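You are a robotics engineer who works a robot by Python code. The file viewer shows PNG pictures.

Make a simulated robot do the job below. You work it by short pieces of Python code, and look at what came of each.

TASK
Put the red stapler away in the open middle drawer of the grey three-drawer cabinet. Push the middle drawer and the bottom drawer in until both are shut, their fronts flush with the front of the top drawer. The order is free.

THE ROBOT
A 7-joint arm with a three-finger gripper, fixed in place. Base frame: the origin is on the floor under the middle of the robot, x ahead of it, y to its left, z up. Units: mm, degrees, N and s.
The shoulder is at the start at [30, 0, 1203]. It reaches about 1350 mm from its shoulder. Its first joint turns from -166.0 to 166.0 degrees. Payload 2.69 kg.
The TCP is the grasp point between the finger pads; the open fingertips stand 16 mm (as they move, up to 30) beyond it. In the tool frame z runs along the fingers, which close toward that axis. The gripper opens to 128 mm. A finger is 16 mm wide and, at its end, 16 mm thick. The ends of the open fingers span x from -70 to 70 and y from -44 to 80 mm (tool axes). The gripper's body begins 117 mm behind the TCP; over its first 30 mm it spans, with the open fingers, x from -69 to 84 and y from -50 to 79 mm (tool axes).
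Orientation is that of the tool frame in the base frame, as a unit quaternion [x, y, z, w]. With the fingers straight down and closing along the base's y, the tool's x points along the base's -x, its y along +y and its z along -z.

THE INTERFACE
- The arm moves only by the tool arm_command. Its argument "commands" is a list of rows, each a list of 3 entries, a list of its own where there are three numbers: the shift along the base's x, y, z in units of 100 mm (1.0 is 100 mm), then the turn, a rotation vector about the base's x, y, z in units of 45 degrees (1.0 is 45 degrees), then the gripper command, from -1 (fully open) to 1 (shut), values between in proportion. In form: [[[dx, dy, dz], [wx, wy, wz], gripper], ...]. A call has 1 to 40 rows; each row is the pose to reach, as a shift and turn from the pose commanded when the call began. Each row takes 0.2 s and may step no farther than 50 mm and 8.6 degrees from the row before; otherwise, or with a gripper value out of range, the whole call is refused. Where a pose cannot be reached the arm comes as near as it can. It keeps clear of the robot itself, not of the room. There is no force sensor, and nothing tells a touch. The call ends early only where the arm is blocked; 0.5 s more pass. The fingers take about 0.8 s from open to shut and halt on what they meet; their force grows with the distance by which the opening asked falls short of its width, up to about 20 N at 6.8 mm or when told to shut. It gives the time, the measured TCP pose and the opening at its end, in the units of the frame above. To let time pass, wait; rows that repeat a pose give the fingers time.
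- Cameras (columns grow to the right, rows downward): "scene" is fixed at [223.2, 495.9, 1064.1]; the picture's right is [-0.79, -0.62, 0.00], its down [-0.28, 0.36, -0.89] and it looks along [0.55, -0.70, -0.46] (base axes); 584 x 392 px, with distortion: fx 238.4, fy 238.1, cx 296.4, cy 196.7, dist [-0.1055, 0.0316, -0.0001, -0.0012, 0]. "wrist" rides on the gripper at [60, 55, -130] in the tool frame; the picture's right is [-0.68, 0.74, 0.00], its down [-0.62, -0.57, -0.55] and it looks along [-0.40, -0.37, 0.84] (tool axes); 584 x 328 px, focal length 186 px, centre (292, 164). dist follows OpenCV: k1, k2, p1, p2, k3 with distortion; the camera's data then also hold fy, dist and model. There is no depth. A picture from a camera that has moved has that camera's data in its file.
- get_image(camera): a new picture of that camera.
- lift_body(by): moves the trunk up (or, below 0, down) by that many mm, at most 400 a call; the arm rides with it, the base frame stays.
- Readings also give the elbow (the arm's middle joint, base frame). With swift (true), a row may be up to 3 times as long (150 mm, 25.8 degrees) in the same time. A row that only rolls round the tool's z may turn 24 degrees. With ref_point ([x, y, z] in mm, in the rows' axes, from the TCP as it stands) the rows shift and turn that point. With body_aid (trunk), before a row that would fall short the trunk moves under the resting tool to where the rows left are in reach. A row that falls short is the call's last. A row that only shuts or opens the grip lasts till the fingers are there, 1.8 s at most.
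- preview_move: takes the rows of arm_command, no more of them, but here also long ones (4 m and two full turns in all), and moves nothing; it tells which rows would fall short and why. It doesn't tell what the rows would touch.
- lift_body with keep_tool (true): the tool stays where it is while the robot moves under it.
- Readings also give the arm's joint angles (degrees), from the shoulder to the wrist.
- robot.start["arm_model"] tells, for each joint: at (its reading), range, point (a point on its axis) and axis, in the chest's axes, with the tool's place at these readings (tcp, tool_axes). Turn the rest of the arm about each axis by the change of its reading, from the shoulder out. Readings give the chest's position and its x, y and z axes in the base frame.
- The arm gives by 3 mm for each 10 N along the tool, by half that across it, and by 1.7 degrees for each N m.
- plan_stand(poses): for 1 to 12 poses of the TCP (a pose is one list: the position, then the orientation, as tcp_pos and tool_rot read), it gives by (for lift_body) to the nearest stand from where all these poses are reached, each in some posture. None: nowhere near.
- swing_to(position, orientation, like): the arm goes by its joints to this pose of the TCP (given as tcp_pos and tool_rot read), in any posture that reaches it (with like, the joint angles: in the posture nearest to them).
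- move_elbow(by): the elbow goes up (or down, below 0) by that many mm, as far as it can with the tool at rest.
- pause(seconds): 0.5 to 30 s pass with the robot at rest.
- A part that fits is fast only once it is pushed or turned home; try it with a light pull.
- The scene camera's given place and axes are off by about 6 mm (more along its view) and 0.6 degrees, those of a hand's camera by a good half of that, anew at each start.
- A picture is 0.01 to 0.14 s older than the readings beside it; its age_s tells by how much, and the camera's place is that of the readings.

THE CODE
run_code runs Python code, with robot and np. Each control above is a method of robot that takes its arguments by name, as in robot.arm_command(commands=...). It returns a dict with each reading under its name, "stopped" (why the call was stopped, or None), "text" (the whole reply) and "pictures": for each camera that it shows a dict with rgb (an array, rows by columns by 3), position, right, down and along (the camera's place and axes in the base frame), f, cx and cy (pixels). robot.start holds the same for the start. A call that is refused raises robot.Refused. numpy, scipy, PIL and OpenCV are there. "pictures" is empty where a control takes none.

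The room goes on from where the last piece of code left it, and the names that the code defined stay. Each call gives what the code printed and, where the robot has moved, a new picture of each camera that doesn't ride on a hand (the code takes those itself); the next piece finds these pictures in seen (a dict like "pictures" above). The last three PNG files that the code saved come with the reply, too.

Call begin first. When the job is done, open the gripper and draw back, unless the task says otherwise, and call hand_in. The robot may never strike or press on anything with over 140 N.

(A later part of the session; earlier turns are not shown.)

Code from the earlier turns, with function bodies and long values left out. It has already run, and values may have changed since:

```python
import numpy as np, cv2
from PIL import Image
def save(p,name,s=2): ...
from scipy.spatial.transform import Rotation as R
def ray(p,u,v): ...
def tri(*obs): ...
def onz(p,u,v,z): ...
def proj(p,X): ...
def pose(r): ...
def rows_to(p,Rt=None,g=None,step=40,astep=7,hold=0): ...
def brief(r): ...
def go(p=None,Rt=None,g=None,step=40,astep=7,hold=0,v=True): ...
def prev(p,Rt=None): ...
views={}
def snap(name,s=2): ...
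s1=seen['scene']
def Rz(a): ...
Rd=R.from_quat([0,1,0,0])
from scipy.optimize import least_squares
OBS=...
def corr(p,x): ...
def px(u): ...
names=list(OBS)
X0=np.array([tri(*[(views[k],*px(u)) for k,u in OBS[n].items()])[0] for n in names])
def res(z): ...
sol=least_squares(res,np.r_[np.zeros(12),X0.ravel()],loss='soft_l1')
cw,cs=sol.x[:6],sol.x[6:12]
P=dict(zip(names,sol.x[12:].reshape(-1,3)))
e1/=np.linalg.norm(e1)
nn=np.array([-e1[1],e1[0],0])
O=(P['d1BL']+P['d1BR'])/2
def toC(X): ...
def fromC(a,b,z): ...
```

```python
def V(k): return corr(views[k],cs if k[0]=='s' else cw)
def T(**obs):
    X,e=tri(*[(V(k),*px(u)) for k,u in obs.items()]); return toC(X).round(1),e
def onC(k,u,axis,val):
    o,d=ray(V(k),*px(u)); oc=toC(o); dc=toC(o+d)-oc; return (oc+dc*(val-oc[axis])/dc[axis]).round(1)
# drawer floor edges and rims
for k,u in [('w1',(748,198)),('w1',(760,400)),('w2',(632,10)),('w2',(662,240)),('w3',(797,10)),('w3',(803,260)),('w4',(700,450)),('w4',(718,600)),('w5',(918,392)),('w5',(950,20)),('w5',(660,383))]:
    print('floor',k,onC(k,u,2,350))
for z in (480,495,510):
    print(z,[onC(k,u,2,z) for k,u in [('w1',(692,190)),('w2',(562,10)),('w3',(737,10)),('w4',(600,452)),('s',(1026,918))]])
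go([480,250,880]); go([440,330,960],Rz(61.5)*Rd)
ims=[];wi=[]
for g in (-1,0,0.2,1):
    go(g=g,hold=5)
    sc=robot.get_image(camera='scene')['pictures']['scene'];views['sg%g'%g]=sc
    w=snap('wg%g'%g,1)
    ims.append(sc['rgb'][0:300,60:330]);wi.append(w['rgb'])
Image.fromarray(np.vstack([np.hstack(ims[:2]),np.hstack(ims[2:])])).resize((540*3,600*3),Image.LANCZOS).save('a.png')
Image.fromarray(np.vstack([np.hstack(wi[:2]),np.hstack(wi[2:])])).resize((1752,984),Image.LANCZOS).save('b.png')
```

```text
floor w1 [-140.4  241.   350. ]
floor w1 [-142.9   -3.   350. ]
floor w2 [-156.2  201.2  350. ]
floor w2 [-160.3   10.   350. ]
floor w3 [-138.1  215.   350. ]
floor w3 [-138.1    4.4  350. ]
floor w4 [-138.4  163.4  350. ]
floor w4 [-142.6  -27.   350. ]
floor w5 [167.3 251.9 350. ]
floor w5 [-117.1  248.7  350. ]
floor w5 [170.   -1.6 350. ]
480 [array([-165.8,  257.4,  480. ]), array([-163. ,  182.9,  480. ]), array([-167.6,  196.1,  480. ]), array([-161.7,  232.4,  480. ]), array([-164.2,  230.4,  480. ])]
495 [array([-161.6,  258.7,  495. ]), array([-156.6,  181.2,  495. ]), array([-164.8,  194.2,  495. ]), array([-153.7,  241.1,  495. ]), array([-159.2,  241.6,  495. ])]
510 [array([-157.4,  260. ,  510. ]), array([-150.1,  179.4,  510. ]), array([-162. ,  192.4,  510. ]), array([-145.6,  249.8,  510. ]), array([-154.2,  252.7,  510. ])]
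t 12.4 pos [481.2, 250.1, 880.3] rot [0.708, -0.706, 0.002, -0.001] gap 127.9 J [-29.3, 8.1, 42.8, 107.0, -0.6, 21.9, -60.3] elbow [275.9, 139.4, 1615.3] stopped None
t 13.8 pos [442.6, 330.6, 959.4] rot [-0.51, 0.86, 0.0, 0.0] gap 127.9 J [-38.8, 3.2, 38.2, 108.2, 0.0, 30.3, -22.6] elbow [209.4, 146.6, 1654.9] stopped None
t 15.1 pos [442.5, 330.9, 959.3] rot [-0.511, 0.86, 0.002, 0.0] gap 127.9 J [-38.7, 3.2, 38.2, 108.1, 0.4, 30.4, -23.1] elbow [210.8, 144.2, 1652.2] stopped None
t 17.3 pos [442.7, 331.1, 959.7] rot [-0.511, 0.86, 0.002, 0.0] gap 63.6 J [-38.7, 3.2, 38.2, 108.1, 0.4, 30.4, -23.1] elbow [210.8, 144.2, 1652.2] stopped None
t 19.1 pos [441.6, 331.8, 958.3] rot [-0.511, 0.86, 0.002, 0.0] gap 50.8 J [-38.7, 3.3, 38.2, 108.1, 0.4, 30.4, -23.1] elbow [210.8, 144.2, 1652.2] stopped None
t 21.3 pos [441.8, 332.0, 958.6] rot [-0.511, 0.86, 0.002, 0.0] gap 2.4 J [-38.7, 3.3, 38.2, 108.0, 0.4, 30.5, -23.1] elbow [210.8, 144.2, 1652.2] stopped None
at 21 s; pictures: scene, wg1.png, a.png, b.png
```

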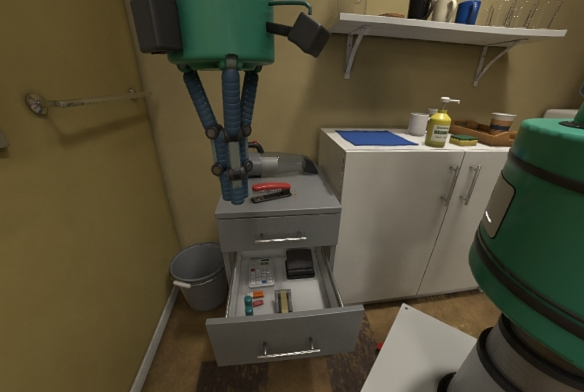

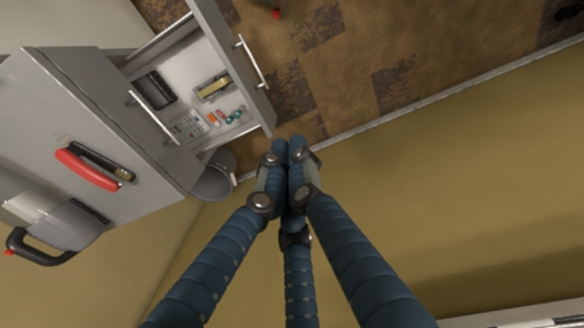

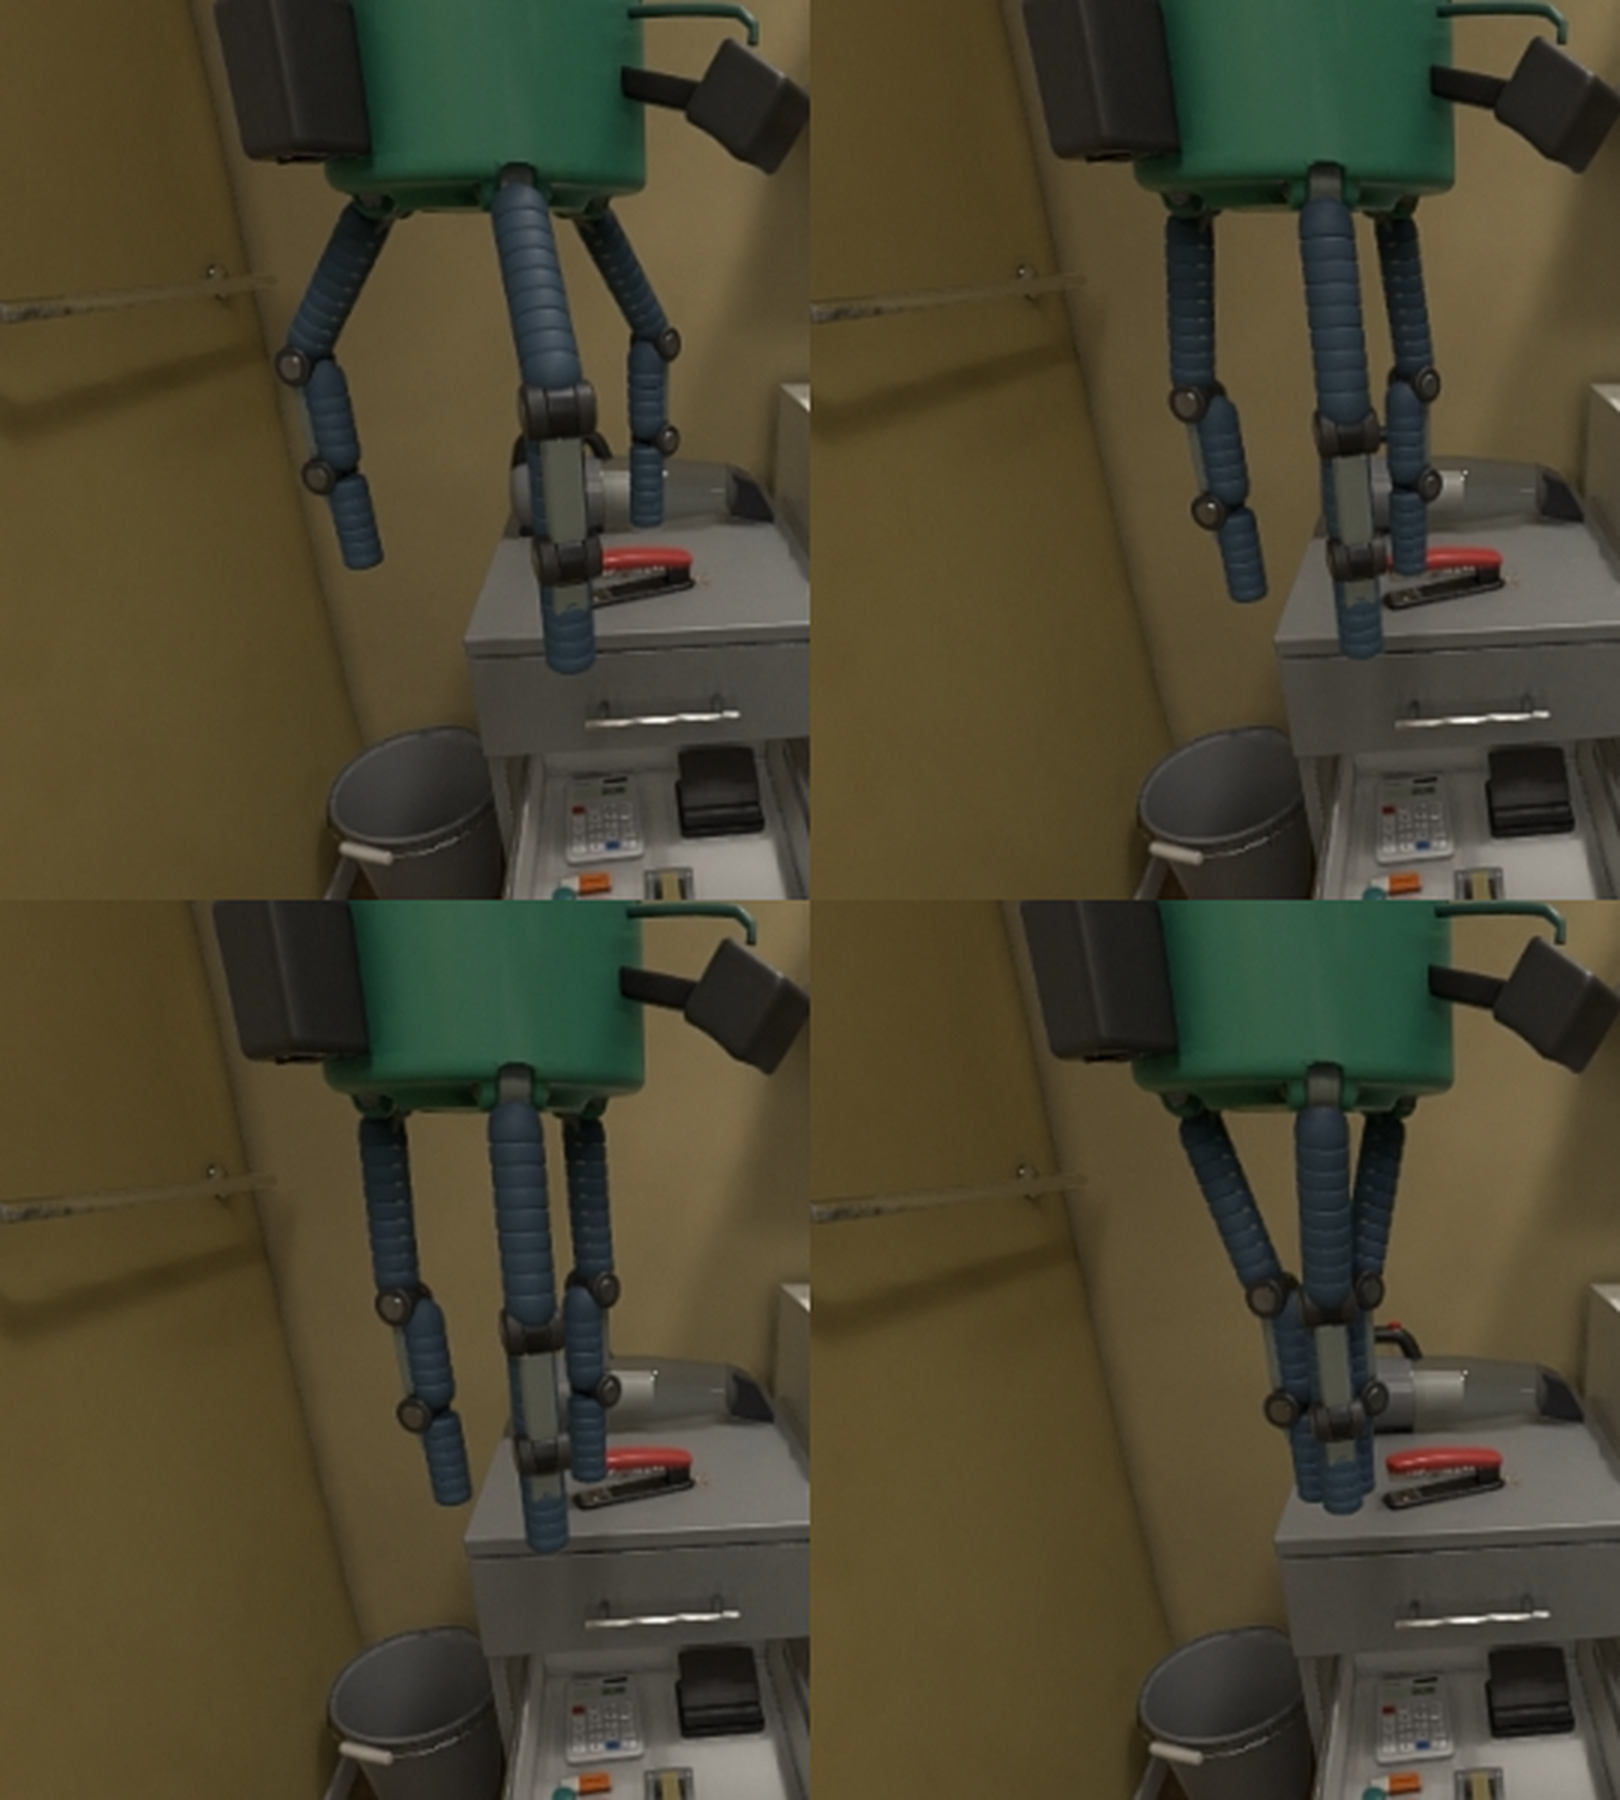

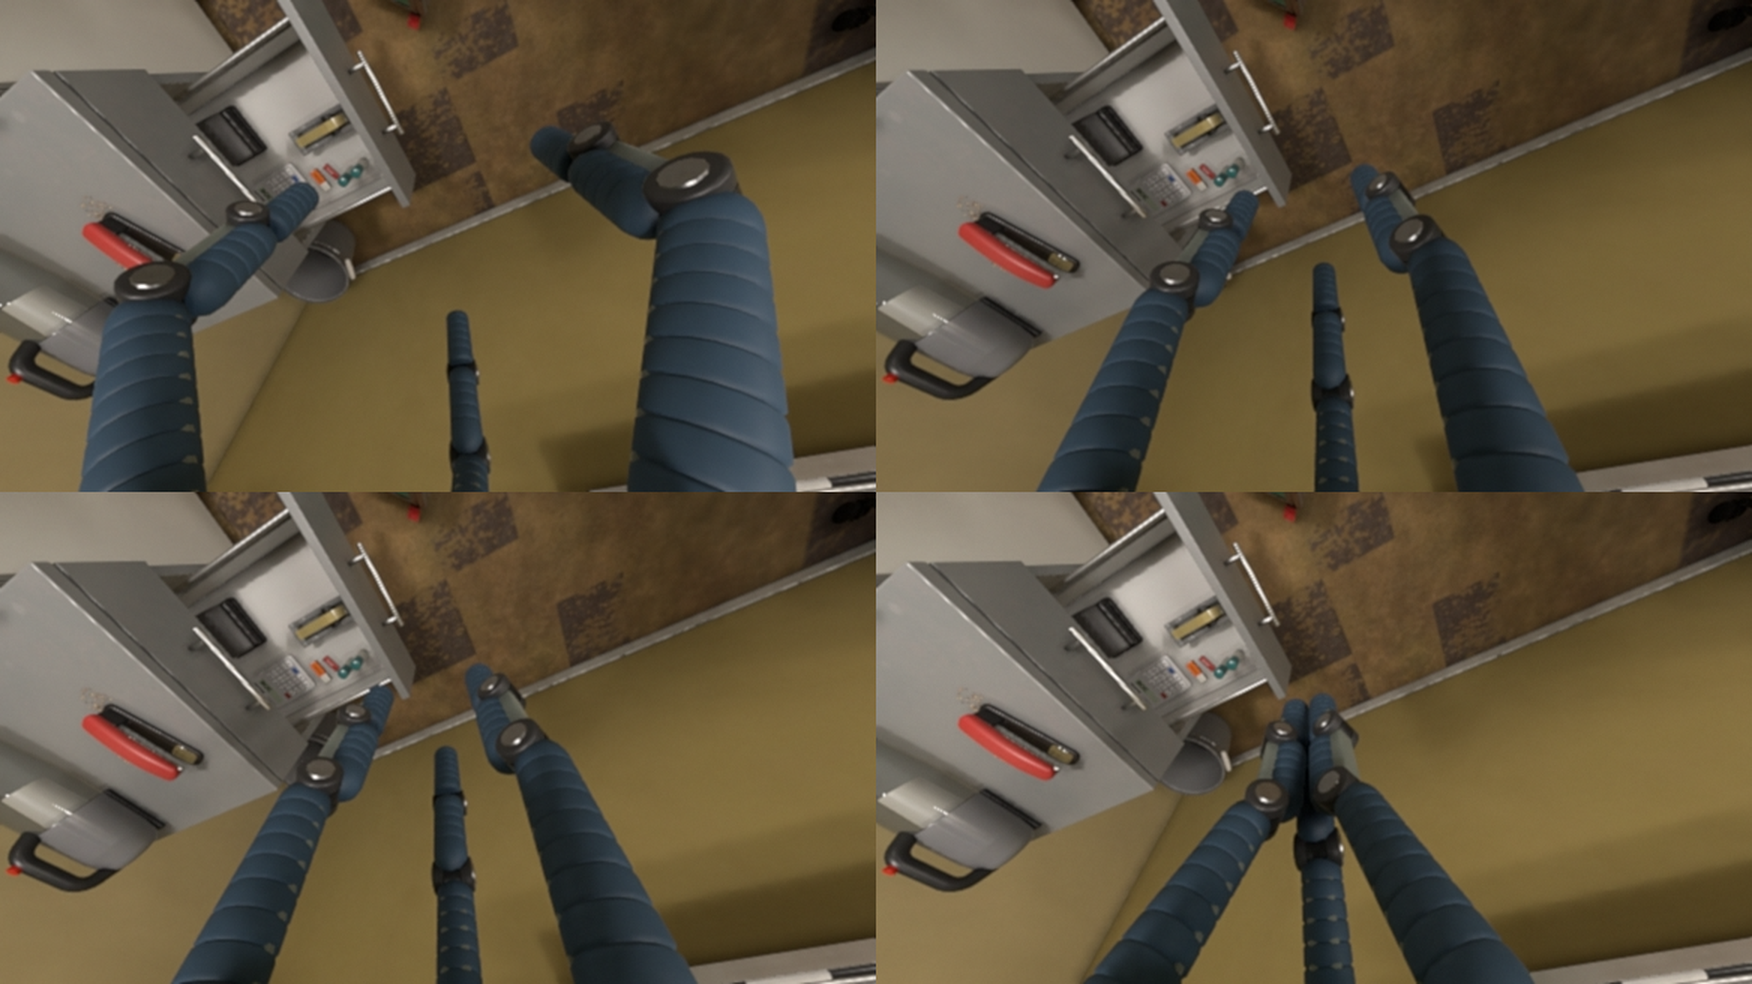

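```python
go(g=-1,hold=3)
Rg=Rz(61.5)*Rd
go(fromC(22,100,900))
go(fromC(22,-40,810),hold=1); snap('w6',3)
go(fromC(-30,-150,900),hold=1); snap('w7',3)
go(fromC(22,-97,790),hold=1); snap('w8',3)
```

```text
t 24.1 pos [441.8, 332.2, 958.1] rot [-0.511, 0.86, 0.002, 0.0] gap 127.7 J [-38.7, 3.3, 38.2, 108.0, 0.4, 30.4, -23.1] elbow [210.8, 144.2, 1652.2] stopped None
t 26.4 pos [628.4, 74.5, 898.4] rot [-0.511, 0.86, 0.006, 0.0] gap 127.7 J [-6.8, 14.4, 38.6, 97.6, 1.0, 29.7, -55.5] elbow [342.6, 35.9, 1598.3] stopped None
t 28.1 pos [728.8, -25.7, 810.4] rot [-0.511, 0.859, 0.002, 0.0] gap 127.7 J [2.1, 29.6, 37.2, 83.3, 0.4, 30.0, -64.0] elbow [437.5, -16.2, 1509.0] stopped None
t 29.5 pos [771.2, -138.7, 898.1] rot [-0.511, 0.859, 0.003, 0.0] gap 127.7 J [10.7, 28.7, 32.1, 79.4, 0.4, 40.1, -72.6] elbow [418.0, -73.4, 1537.6] stopped None
t 30.8 pos [768.0, -63.0, 790.6] rot [-0.511, 0.859, 0.002, -0.001] gap 127.7 J [4.9, 35.1, 35.4, 77.4, 0.2, 32.2, -66.5] elbow [461.5, -36.0, 1477.7] stopped None
at 31 s; pictures: scene, w6.png, w7.png, w8.png
```

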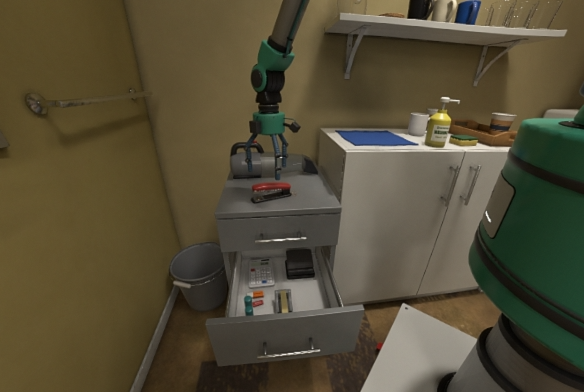

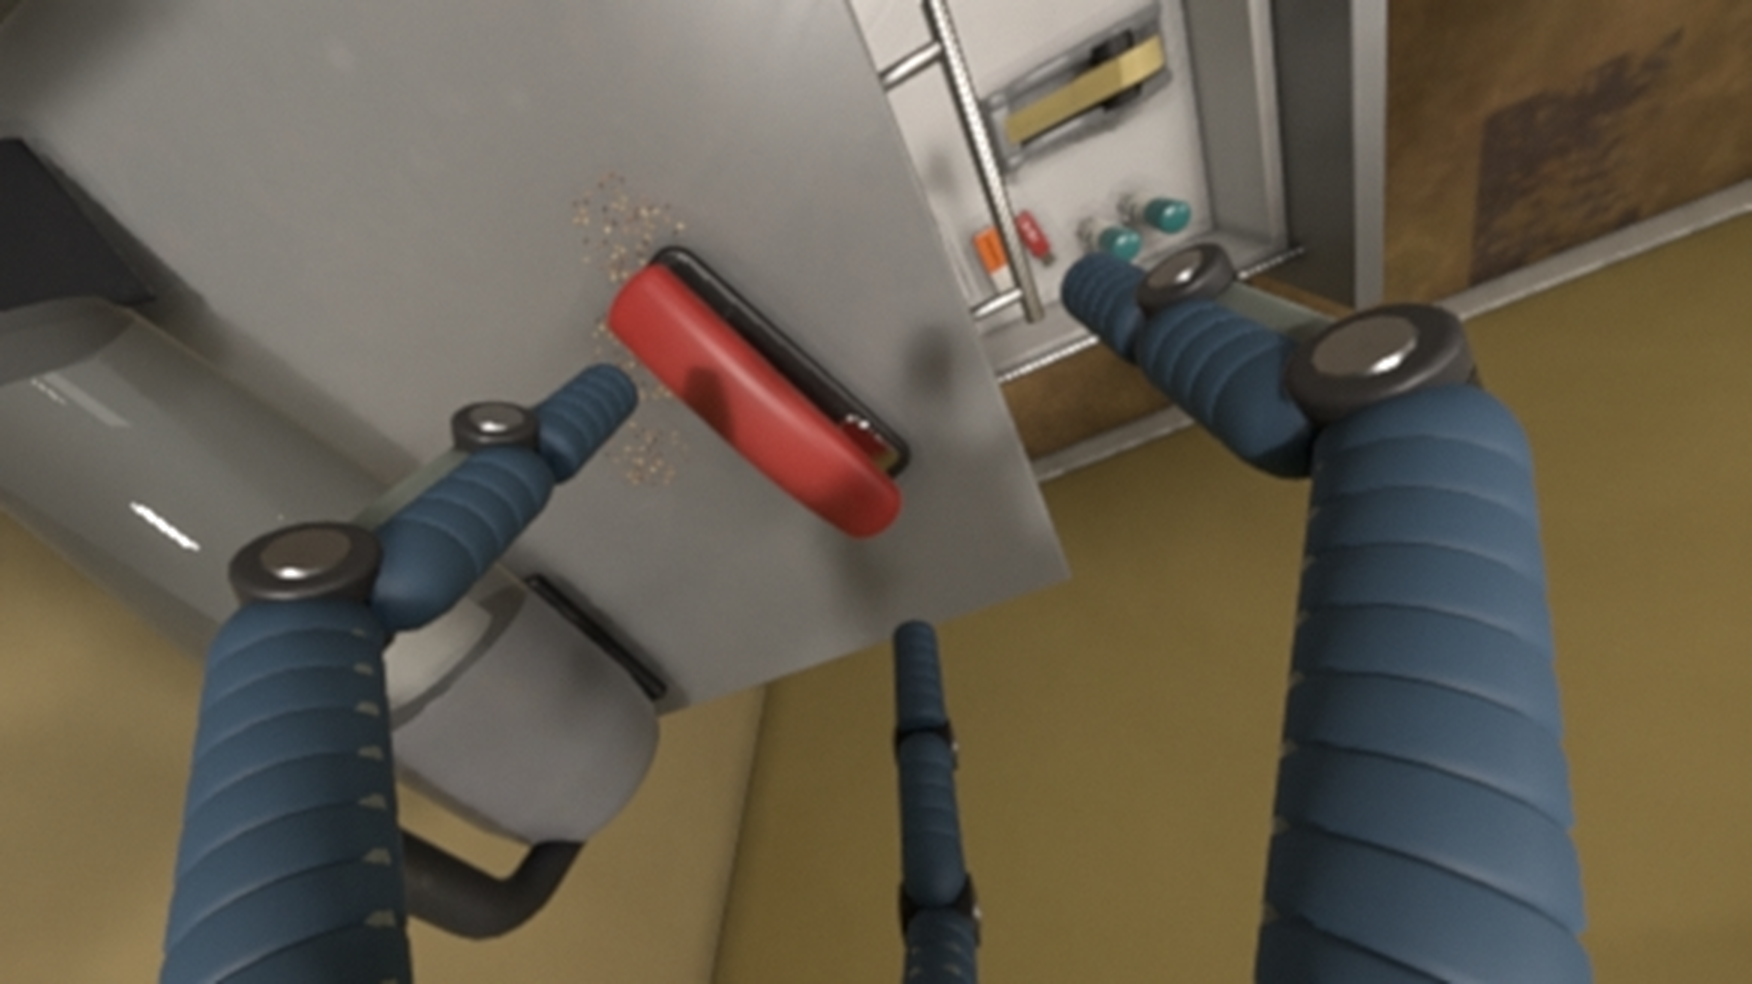

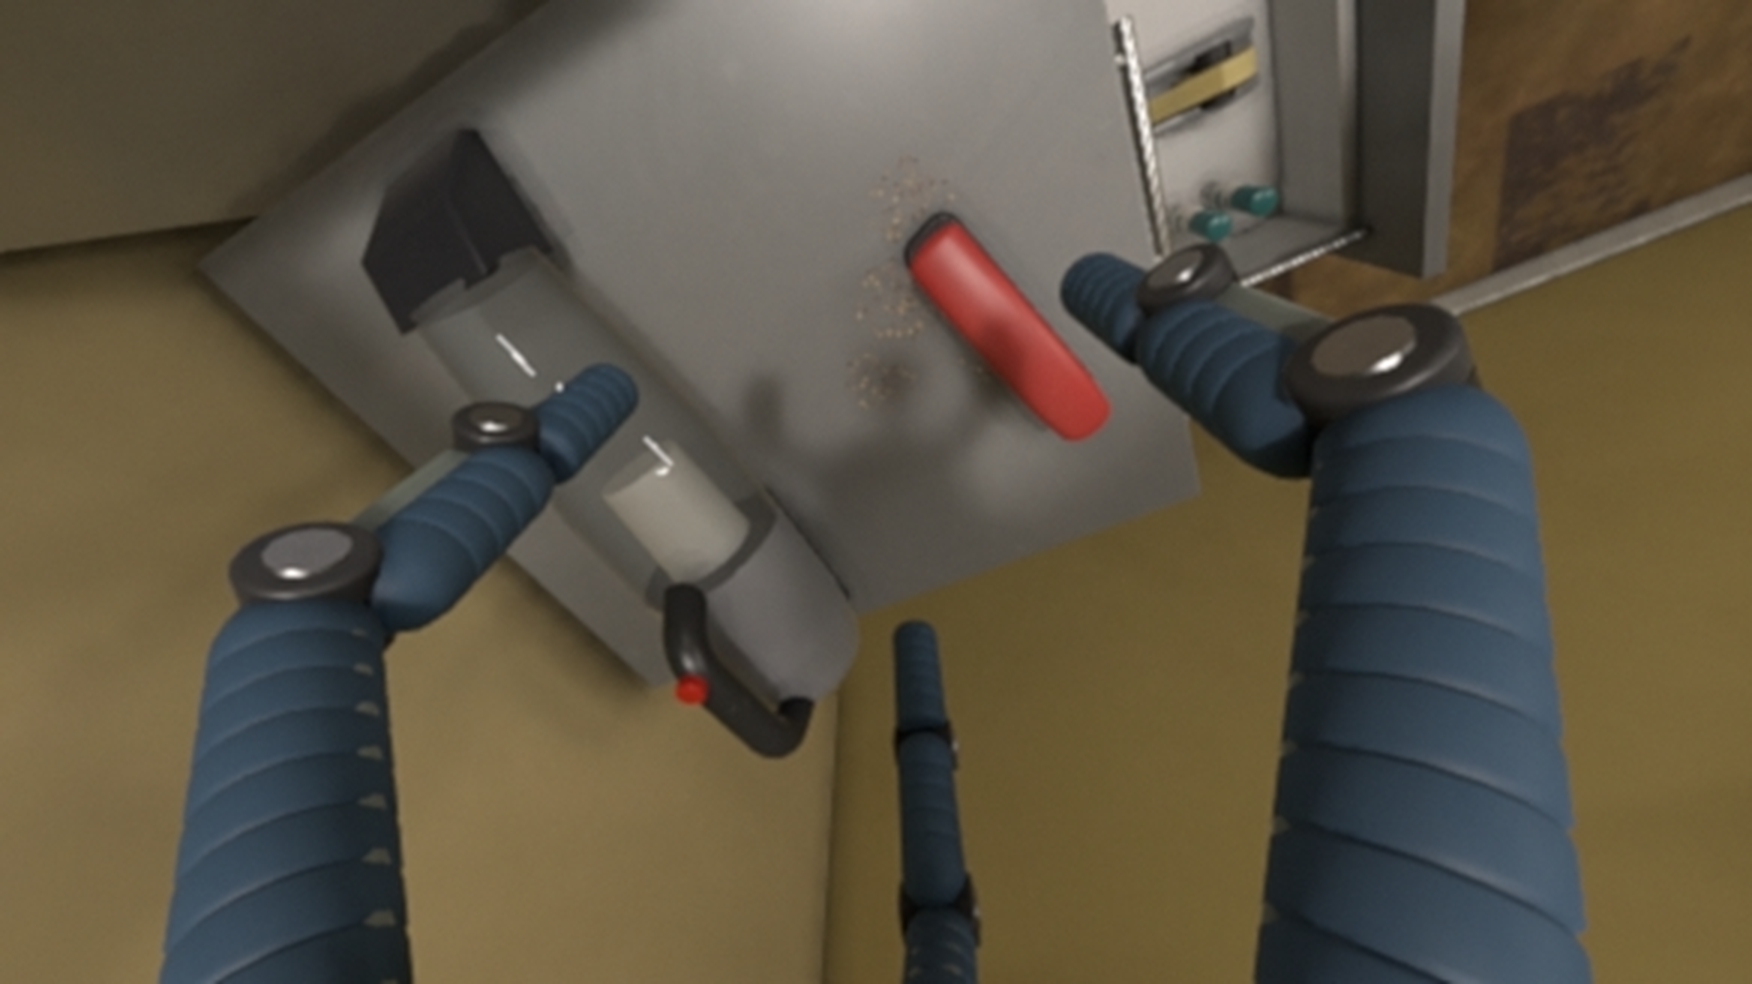

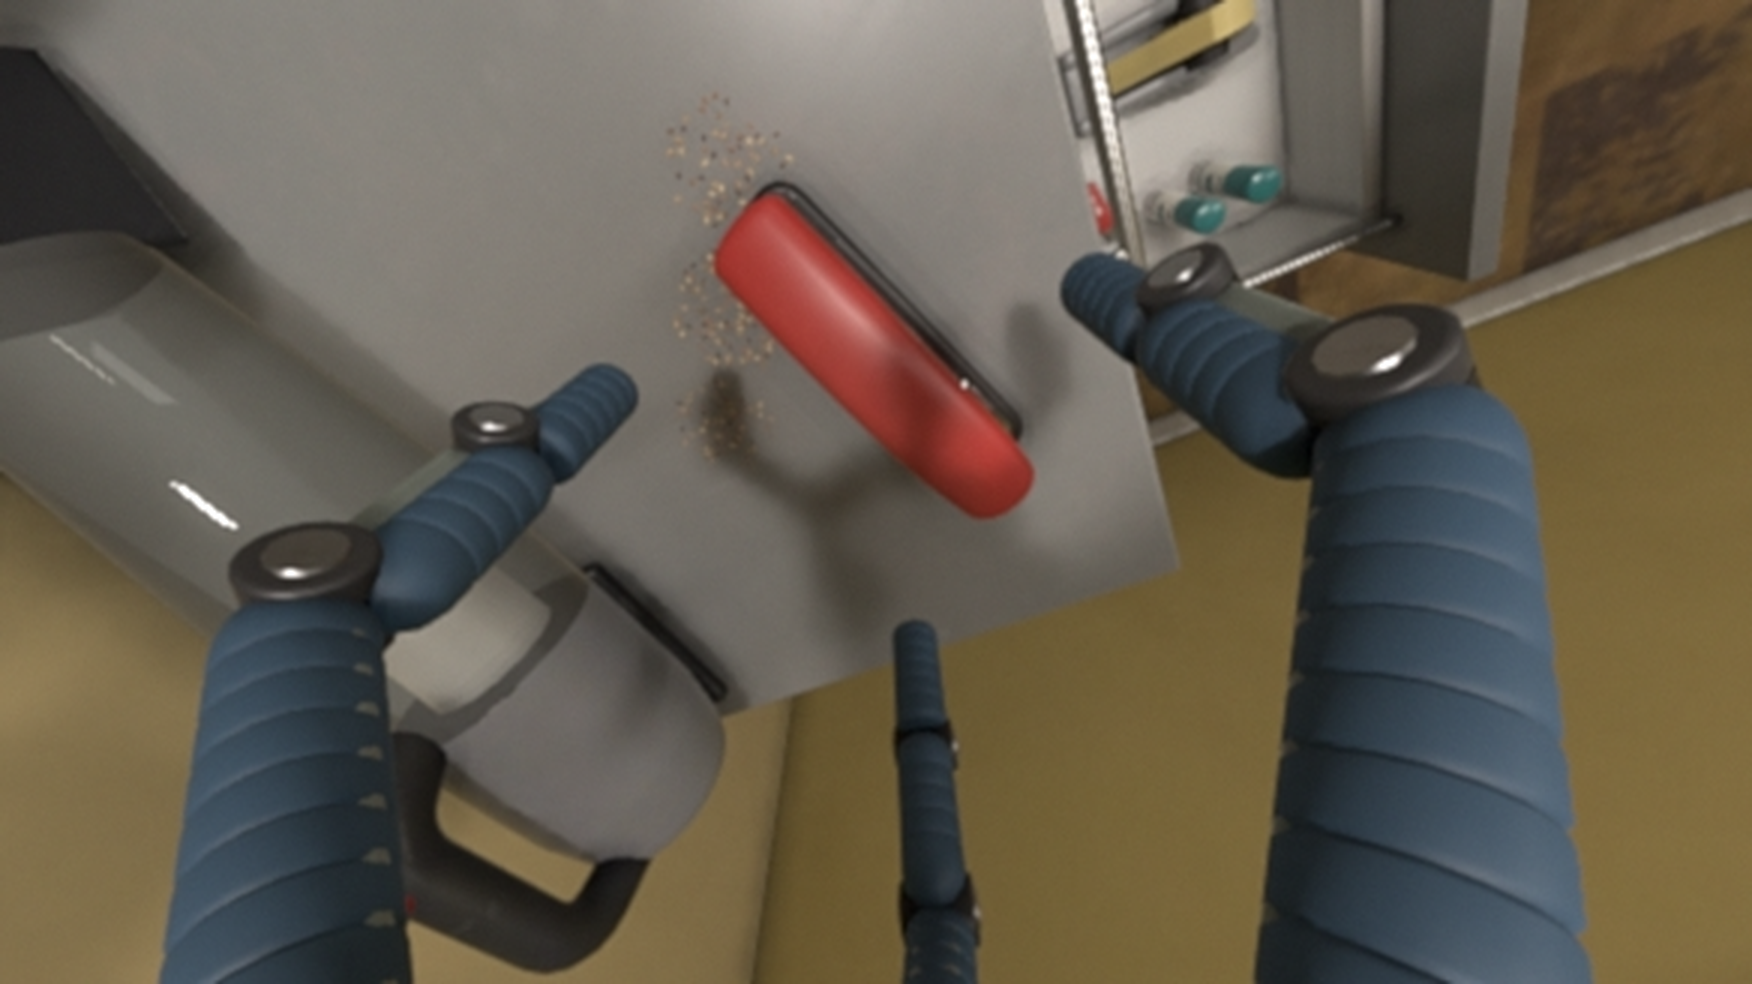

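```python
def projN(p,X):
    X=X-p['position'];z=X@p['along'];x=X@p['right']/z;y=X@p['down']/z
    if 'dist' in p:
        k1,k2,p1,p2,k3=p['dist'];r2=x*x+y*y;c=1+k1*r2+k2*r2*r2
        x,y=x*c+2*p1*x*y+p2*(r2+2*x*x),y*c+p1*(r2+2*y*y)+2*p2*x*y
    return np.c_[p['cx']+p['f']*x,p['cy']+p.get('fy',p['f'])*y]
def redmask(p):
    im=p['rgb'].astype(float); return (im[...,0]>1.45*im[...,1])&(im[...,0]>1.45*im[...,2])&(im[...,0]>70)&(im[...,1]<1.3*im[...,2]+5)
A,B,Z=np.meshgrid(np.arange(-70,120,1.5),np.arange(-150,-30,1.5),np.arange(690,770,1.5),indexing='ij')
C=np.c_[A.ravel(),B.ravel(),Z.ravel()];X=O+C[:,:1]*e1+C[:,1:2]*nn+C[:,2:]*np.array([0,0,1])
keep=np.ones(len(C),bool)
for k in ['w2','w3','w6','w7','w8','wg1','s']:
    p=V(k);m=redmask(p)
    if k=='s': m=cv2.dilate(m.astype('uint8'),np.ones((3,3)))>0
    uv=projN(p,X).round().astype(int);ok=(uv[:,0]>=0)&(uv[:,0]<m.shape[1])&(uv[:,1]>=0)&(uv[:,1]<m.shape[0])
    kk=np.zeros(len(C),bool);kk[ok]=m[uv[ok,1],uv[ok,0]];keep&=kk;print(k,keep.sum())
H=C[keep];c=H.mean(0);u,sv,vt=np.linalg.svd(H[:,:2]-c[:2],full_matrices=False);ax=vt[0]*np.sign(vt[0][0]);print(c,np.degrees(np.arctan2(ax[1],ax[0])))
L=(H[:,:2]-c[:2])@ax;W=(H[:,:2]-c[:2])@np.array([-ax[1],ax[0]])
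print(L.min(),L.max())
for l in range(-70,80,15):
    m=abs(L-l)<3
    if m.any(): print(l,W[m].min().round(1),W[m].max().round(1),H[m,2].min(),H[m,2].max())
print('topFL',T(w6=(1070,577),w7=(1199,492),w8=(1179,568),w2=(1100,377),w5=(473,698)))
print('crumb',T(w6=(681,226),w8=(789,158),w7=(951,198)))
print('base corner rear',T(w6=(672,246),w8=(780,182),w7=(943,211),w2=(698,500),w3=(887,515)))
for k,u in [('w6',(690,251)),('w6',(905,444)),('w8',(797,187)),('w8',(1018,414)),('w2',(706,496)),('w2',(885,447))]: print(k,onC(k,u,2,684))
```

```text
w2 134017
w3 119685
w6 100913
w7 71718
w8 71394
wg1 49235
s 43267
[ 22.75468602 -90.4014607  727.49850926] 19.86968479433233
-71.78142775640003 69.30328580638118
-70 -13.2 7.2 699.0 721.5
-55 -19.2 19.7 697.5 741.0
-40 -21.1 19.3 699.0 747.0
-25 -21.4 19.9 699.0 750.0
-10 -22.2 20.0 700.5 754.5
5 -21.1 20.0 705.0 757.5
20 -21.1 19.7 703.5 759.0
35 -21.4 19.3 706.5 759.0
50 -20.0 18.5 712.5 759.0
65 -18.4 14.4 717.0 747.0
topFL (array([208.3,   1. , 683.9]), [0.3, 0.6, 0.2, 1.2, 1.0])
crumb (array([-53. , -92.4, 686.3]), [0.7, 1.0, 0.4])
base corner rear (array([-48.3, -99.5, 685.7]), [1.1, 0.8, 0.7, 1.2, 1.2])
w6 [-42.8 -95.5 684. ]
w6 [ 81.5 -51.5 684. ]
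w8 [-44.8 -94.6 684. ]
w8 [ 79.4 -49.8 684. ]
w2 [-42.3 -98.2 684. ]
w2 [ 80.1 -54.2 684. ]
at 31 s; pictures: none, as the robot has not moved
```

```python
Rg=Rz(45.27+19.8)*Rd
axv=np.array([np.cos(np.radians(19.8)),np.sin(np.radians(19.8))]);pv=np.array([-axv[1],axv[0]])
gc=np.array([22.0,-90.5])-4*axv-9*pv
print(gc)
go(fromC(*gc,790),Rg,g=-0.55,hold=4)
go(fromC(*gc,750),step=15,hold=1)
r=go(fromC(*gc,720),step=10,hold=1); print(toC(r['tcp_pos']))
snap('w9',3)
def scrop(name,box=(190,120,370,260),s=8):
    sc=robot.get_image(camera='scene')['pictures']['scene']; views['s_'+name]=sc
    im=Image.fromarray(sc['rgb']).crop(box); im.resize((im.width*s,im.height*s),Image.LANCZOS).save(name+'.png'); return sc
_=scrop('c1')
```

```text
[  21.28511821 -100.3228786 ]
t 31.8 pos [769.9, -67.6, 790.0] rot [-0.536, 0.844, 0.001, 0.0] gap 98.7 J [5.2, 35.3, 35.3, 77.2, 0.2, 32.3, -70.2] elbow [460.8, -41.6, 1476.9] stopped None
t 32.9 pos [772.2, -68.1, 751.5] rot [-0.536, 0.844, 0.001, -0.001] gap 98.7 J [5.2, 38.6, 35.9, 75.2, 0.2, 30.5, -70.2] elbow [480.6, -42.0, 1449.1] stopped None
t 34.1 pos [770.8, -68.0, 719.7] rot [-0.536, 0.844, 0.001, -0.001] gap 98.7 J [5.2, 41.2, 36.4, 73.7, 0.2, 28.8, -70.2] elbow [489.1, -41.9, 1426.3] stopped None
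[  22.08198609 -101.69946327  719.7       ]
at 34 s; pictures: scene, w9.png, c1.png
```

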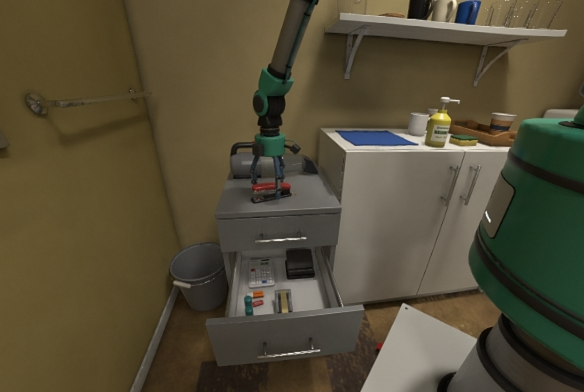

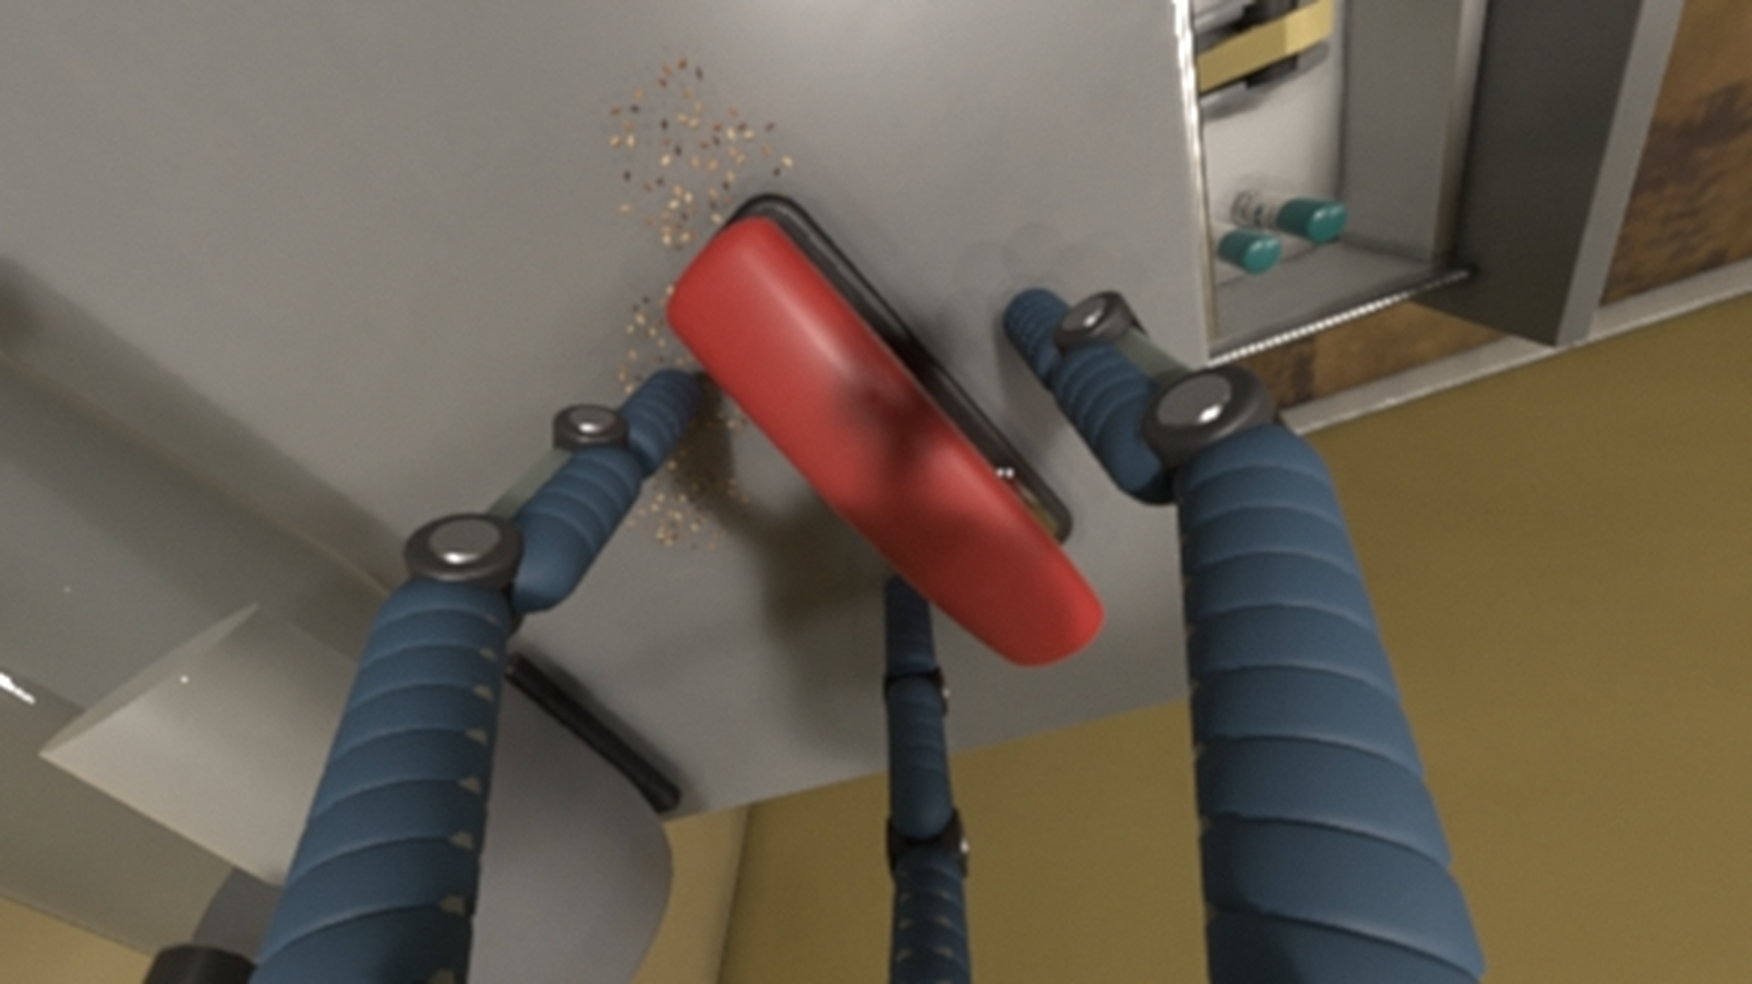

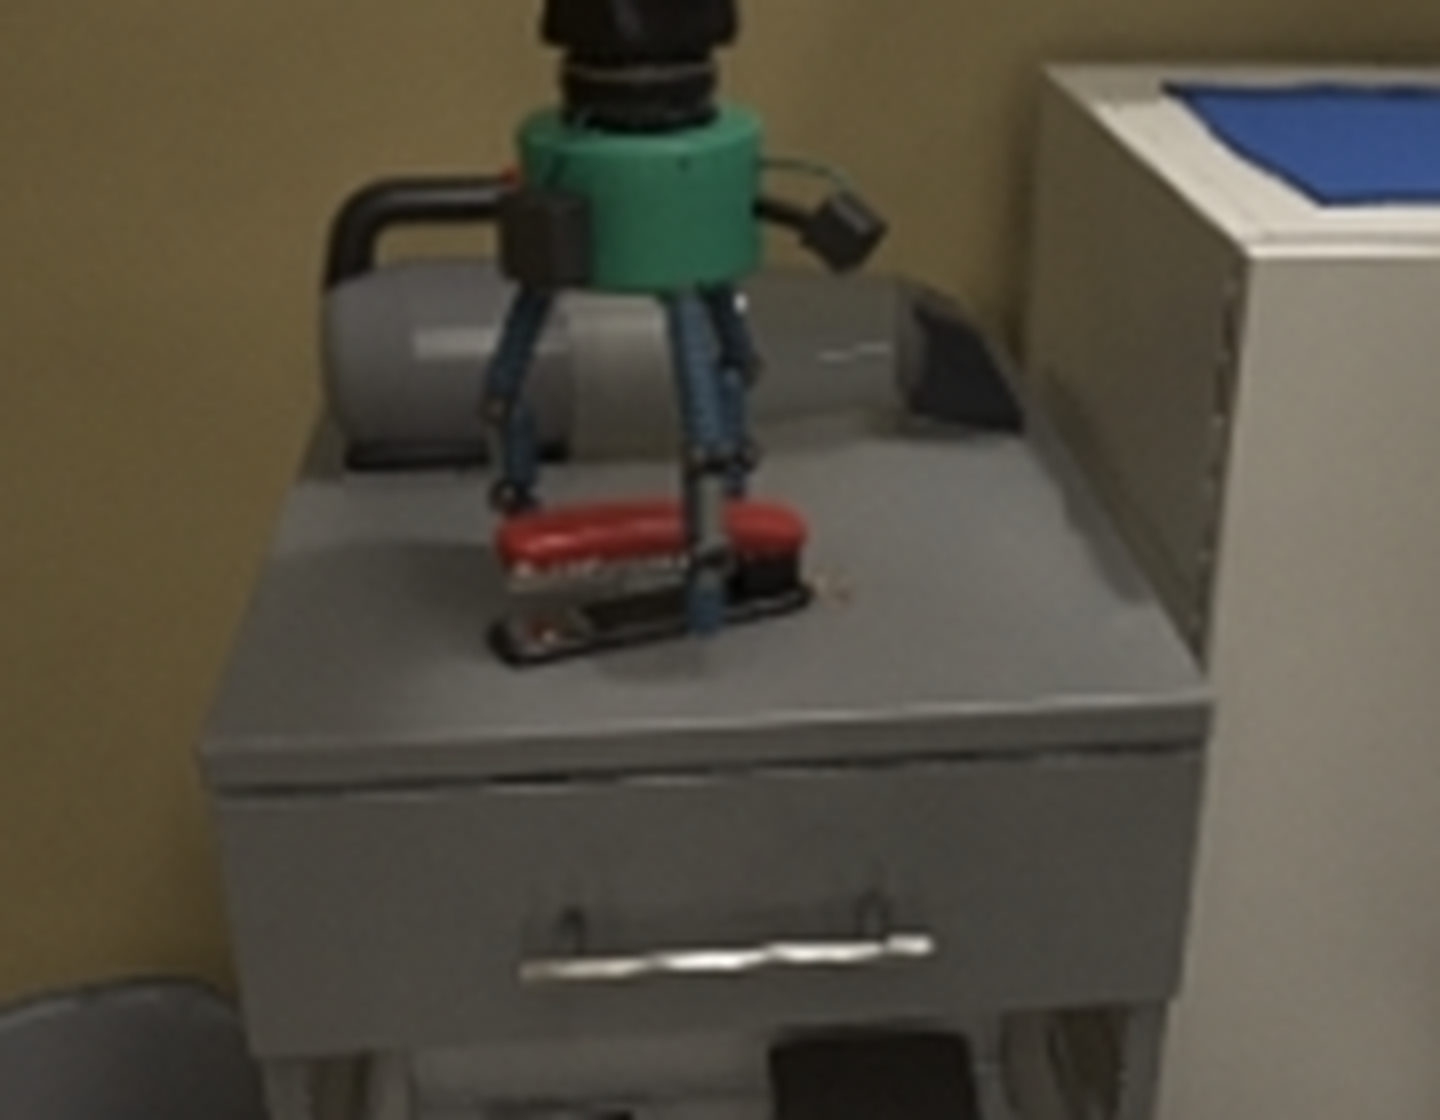

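```python
go(g=-0.05,hold=3)
go(g=0.15,hold=3)
go(g=0.6,hold=4)
snap('w10',2); _=scrop('c1',s=6)
```

```text
t 35.5 pos [770.7, -67.9, 720.1] rot [-0.537, 0.843, 0.001, 0.0] gap 66.9 J [5.2, 41.2, 36.4, 73.7, 0.2, 28.8, -70.5] elbow [489.1, -41.9, 1426.3] stopped None
t 36.9 pos [770.8, -68.0, 719.8] rot [-0.537, 0.843, 0.001, -0.001] gap 54.9 J [5.2, 41.2, 36.4, 73.7, 0.2, 28.8, -70.5] elbow [487.0, -40.2, 1427.4] stopped None
t 38.9 pos [771.2, -68.2, 721.3] rot [-0.537, 0.843, 0.001, -0.001] gap 50.7 J [5.2, 41.2, 36.4, 73.7, 0.2, 28.9, -70.5] elbow [487.7, -41.9, 1425.0] stopped None
at 41 s; pictures: scene, w10.png, c1.png
```

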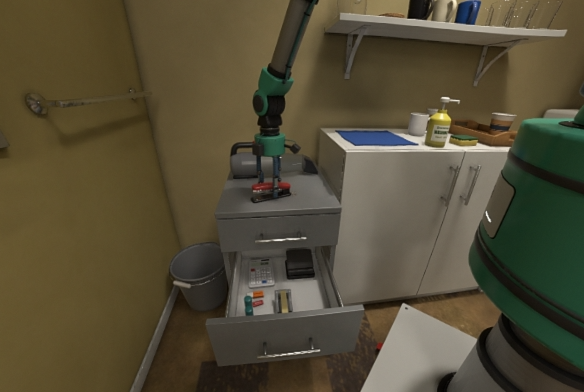

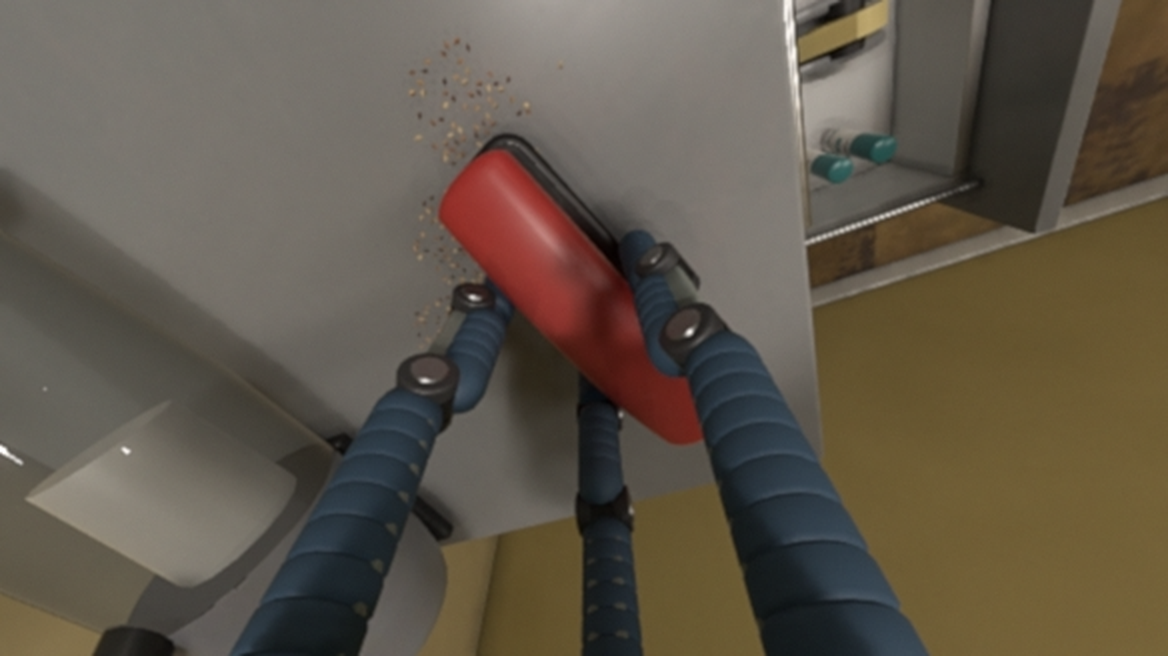

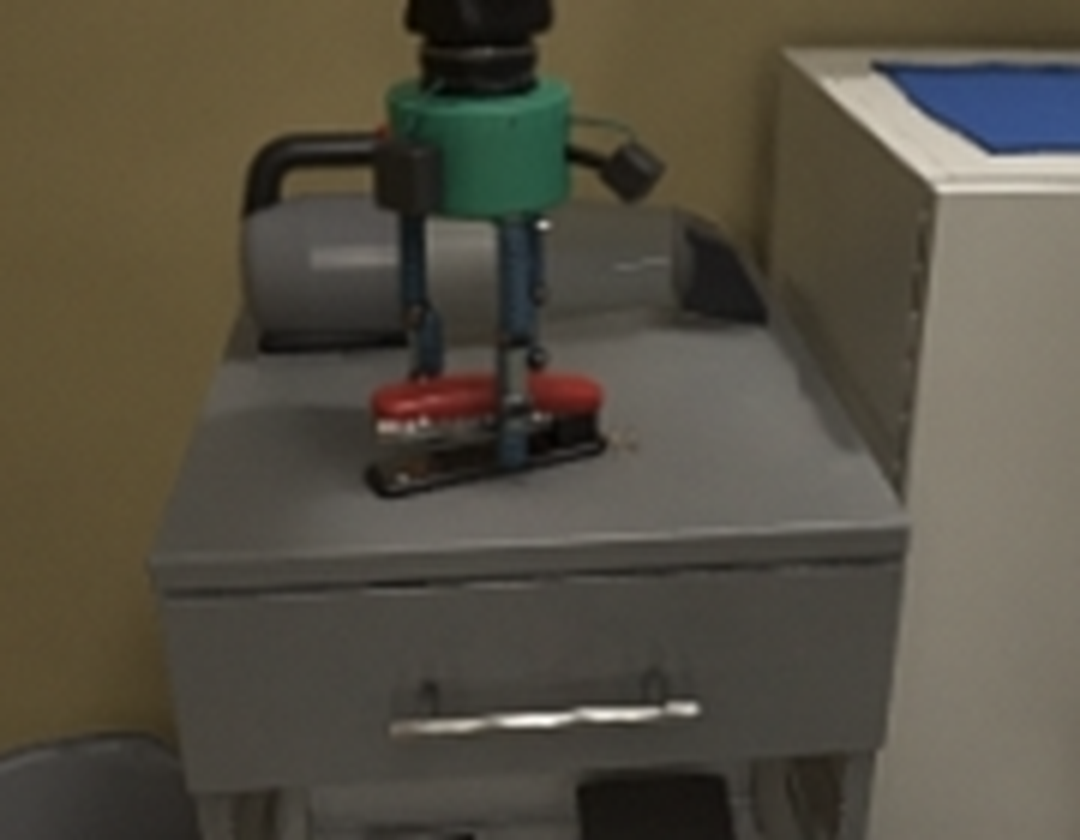

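```python
go(fromC(*gc,745),step=8,hold=1)
go(fromC(*gc,800),step=20,hold=1)
snap('w11',2); _=scrop('c1',box=(190,100,370,240),s=6)
```

```text
t 45.0 pos [770.0, -67.0, 745.2] rot [-0.537, 0.843, 0.001, 0.0] gap 50.7 J [5.2, 39.0, 36.1, 75.1, 0.2, 29.9, -70.5] elbow [478.4, -40.3, 1445.2] stopped None
t 46.2 pos [769.5, -65.9, 799.7] rot [-0.537, 0.843, 0.001, 0.0] gap 50.7 J [5.2, 34.5, 35.2, 77.6, 0.2, 32.8, -70.4] elbow [457.9, -39.2, 1484.5] stopped None
at 46 s; pictures: scene, w11.png, c1.png
```

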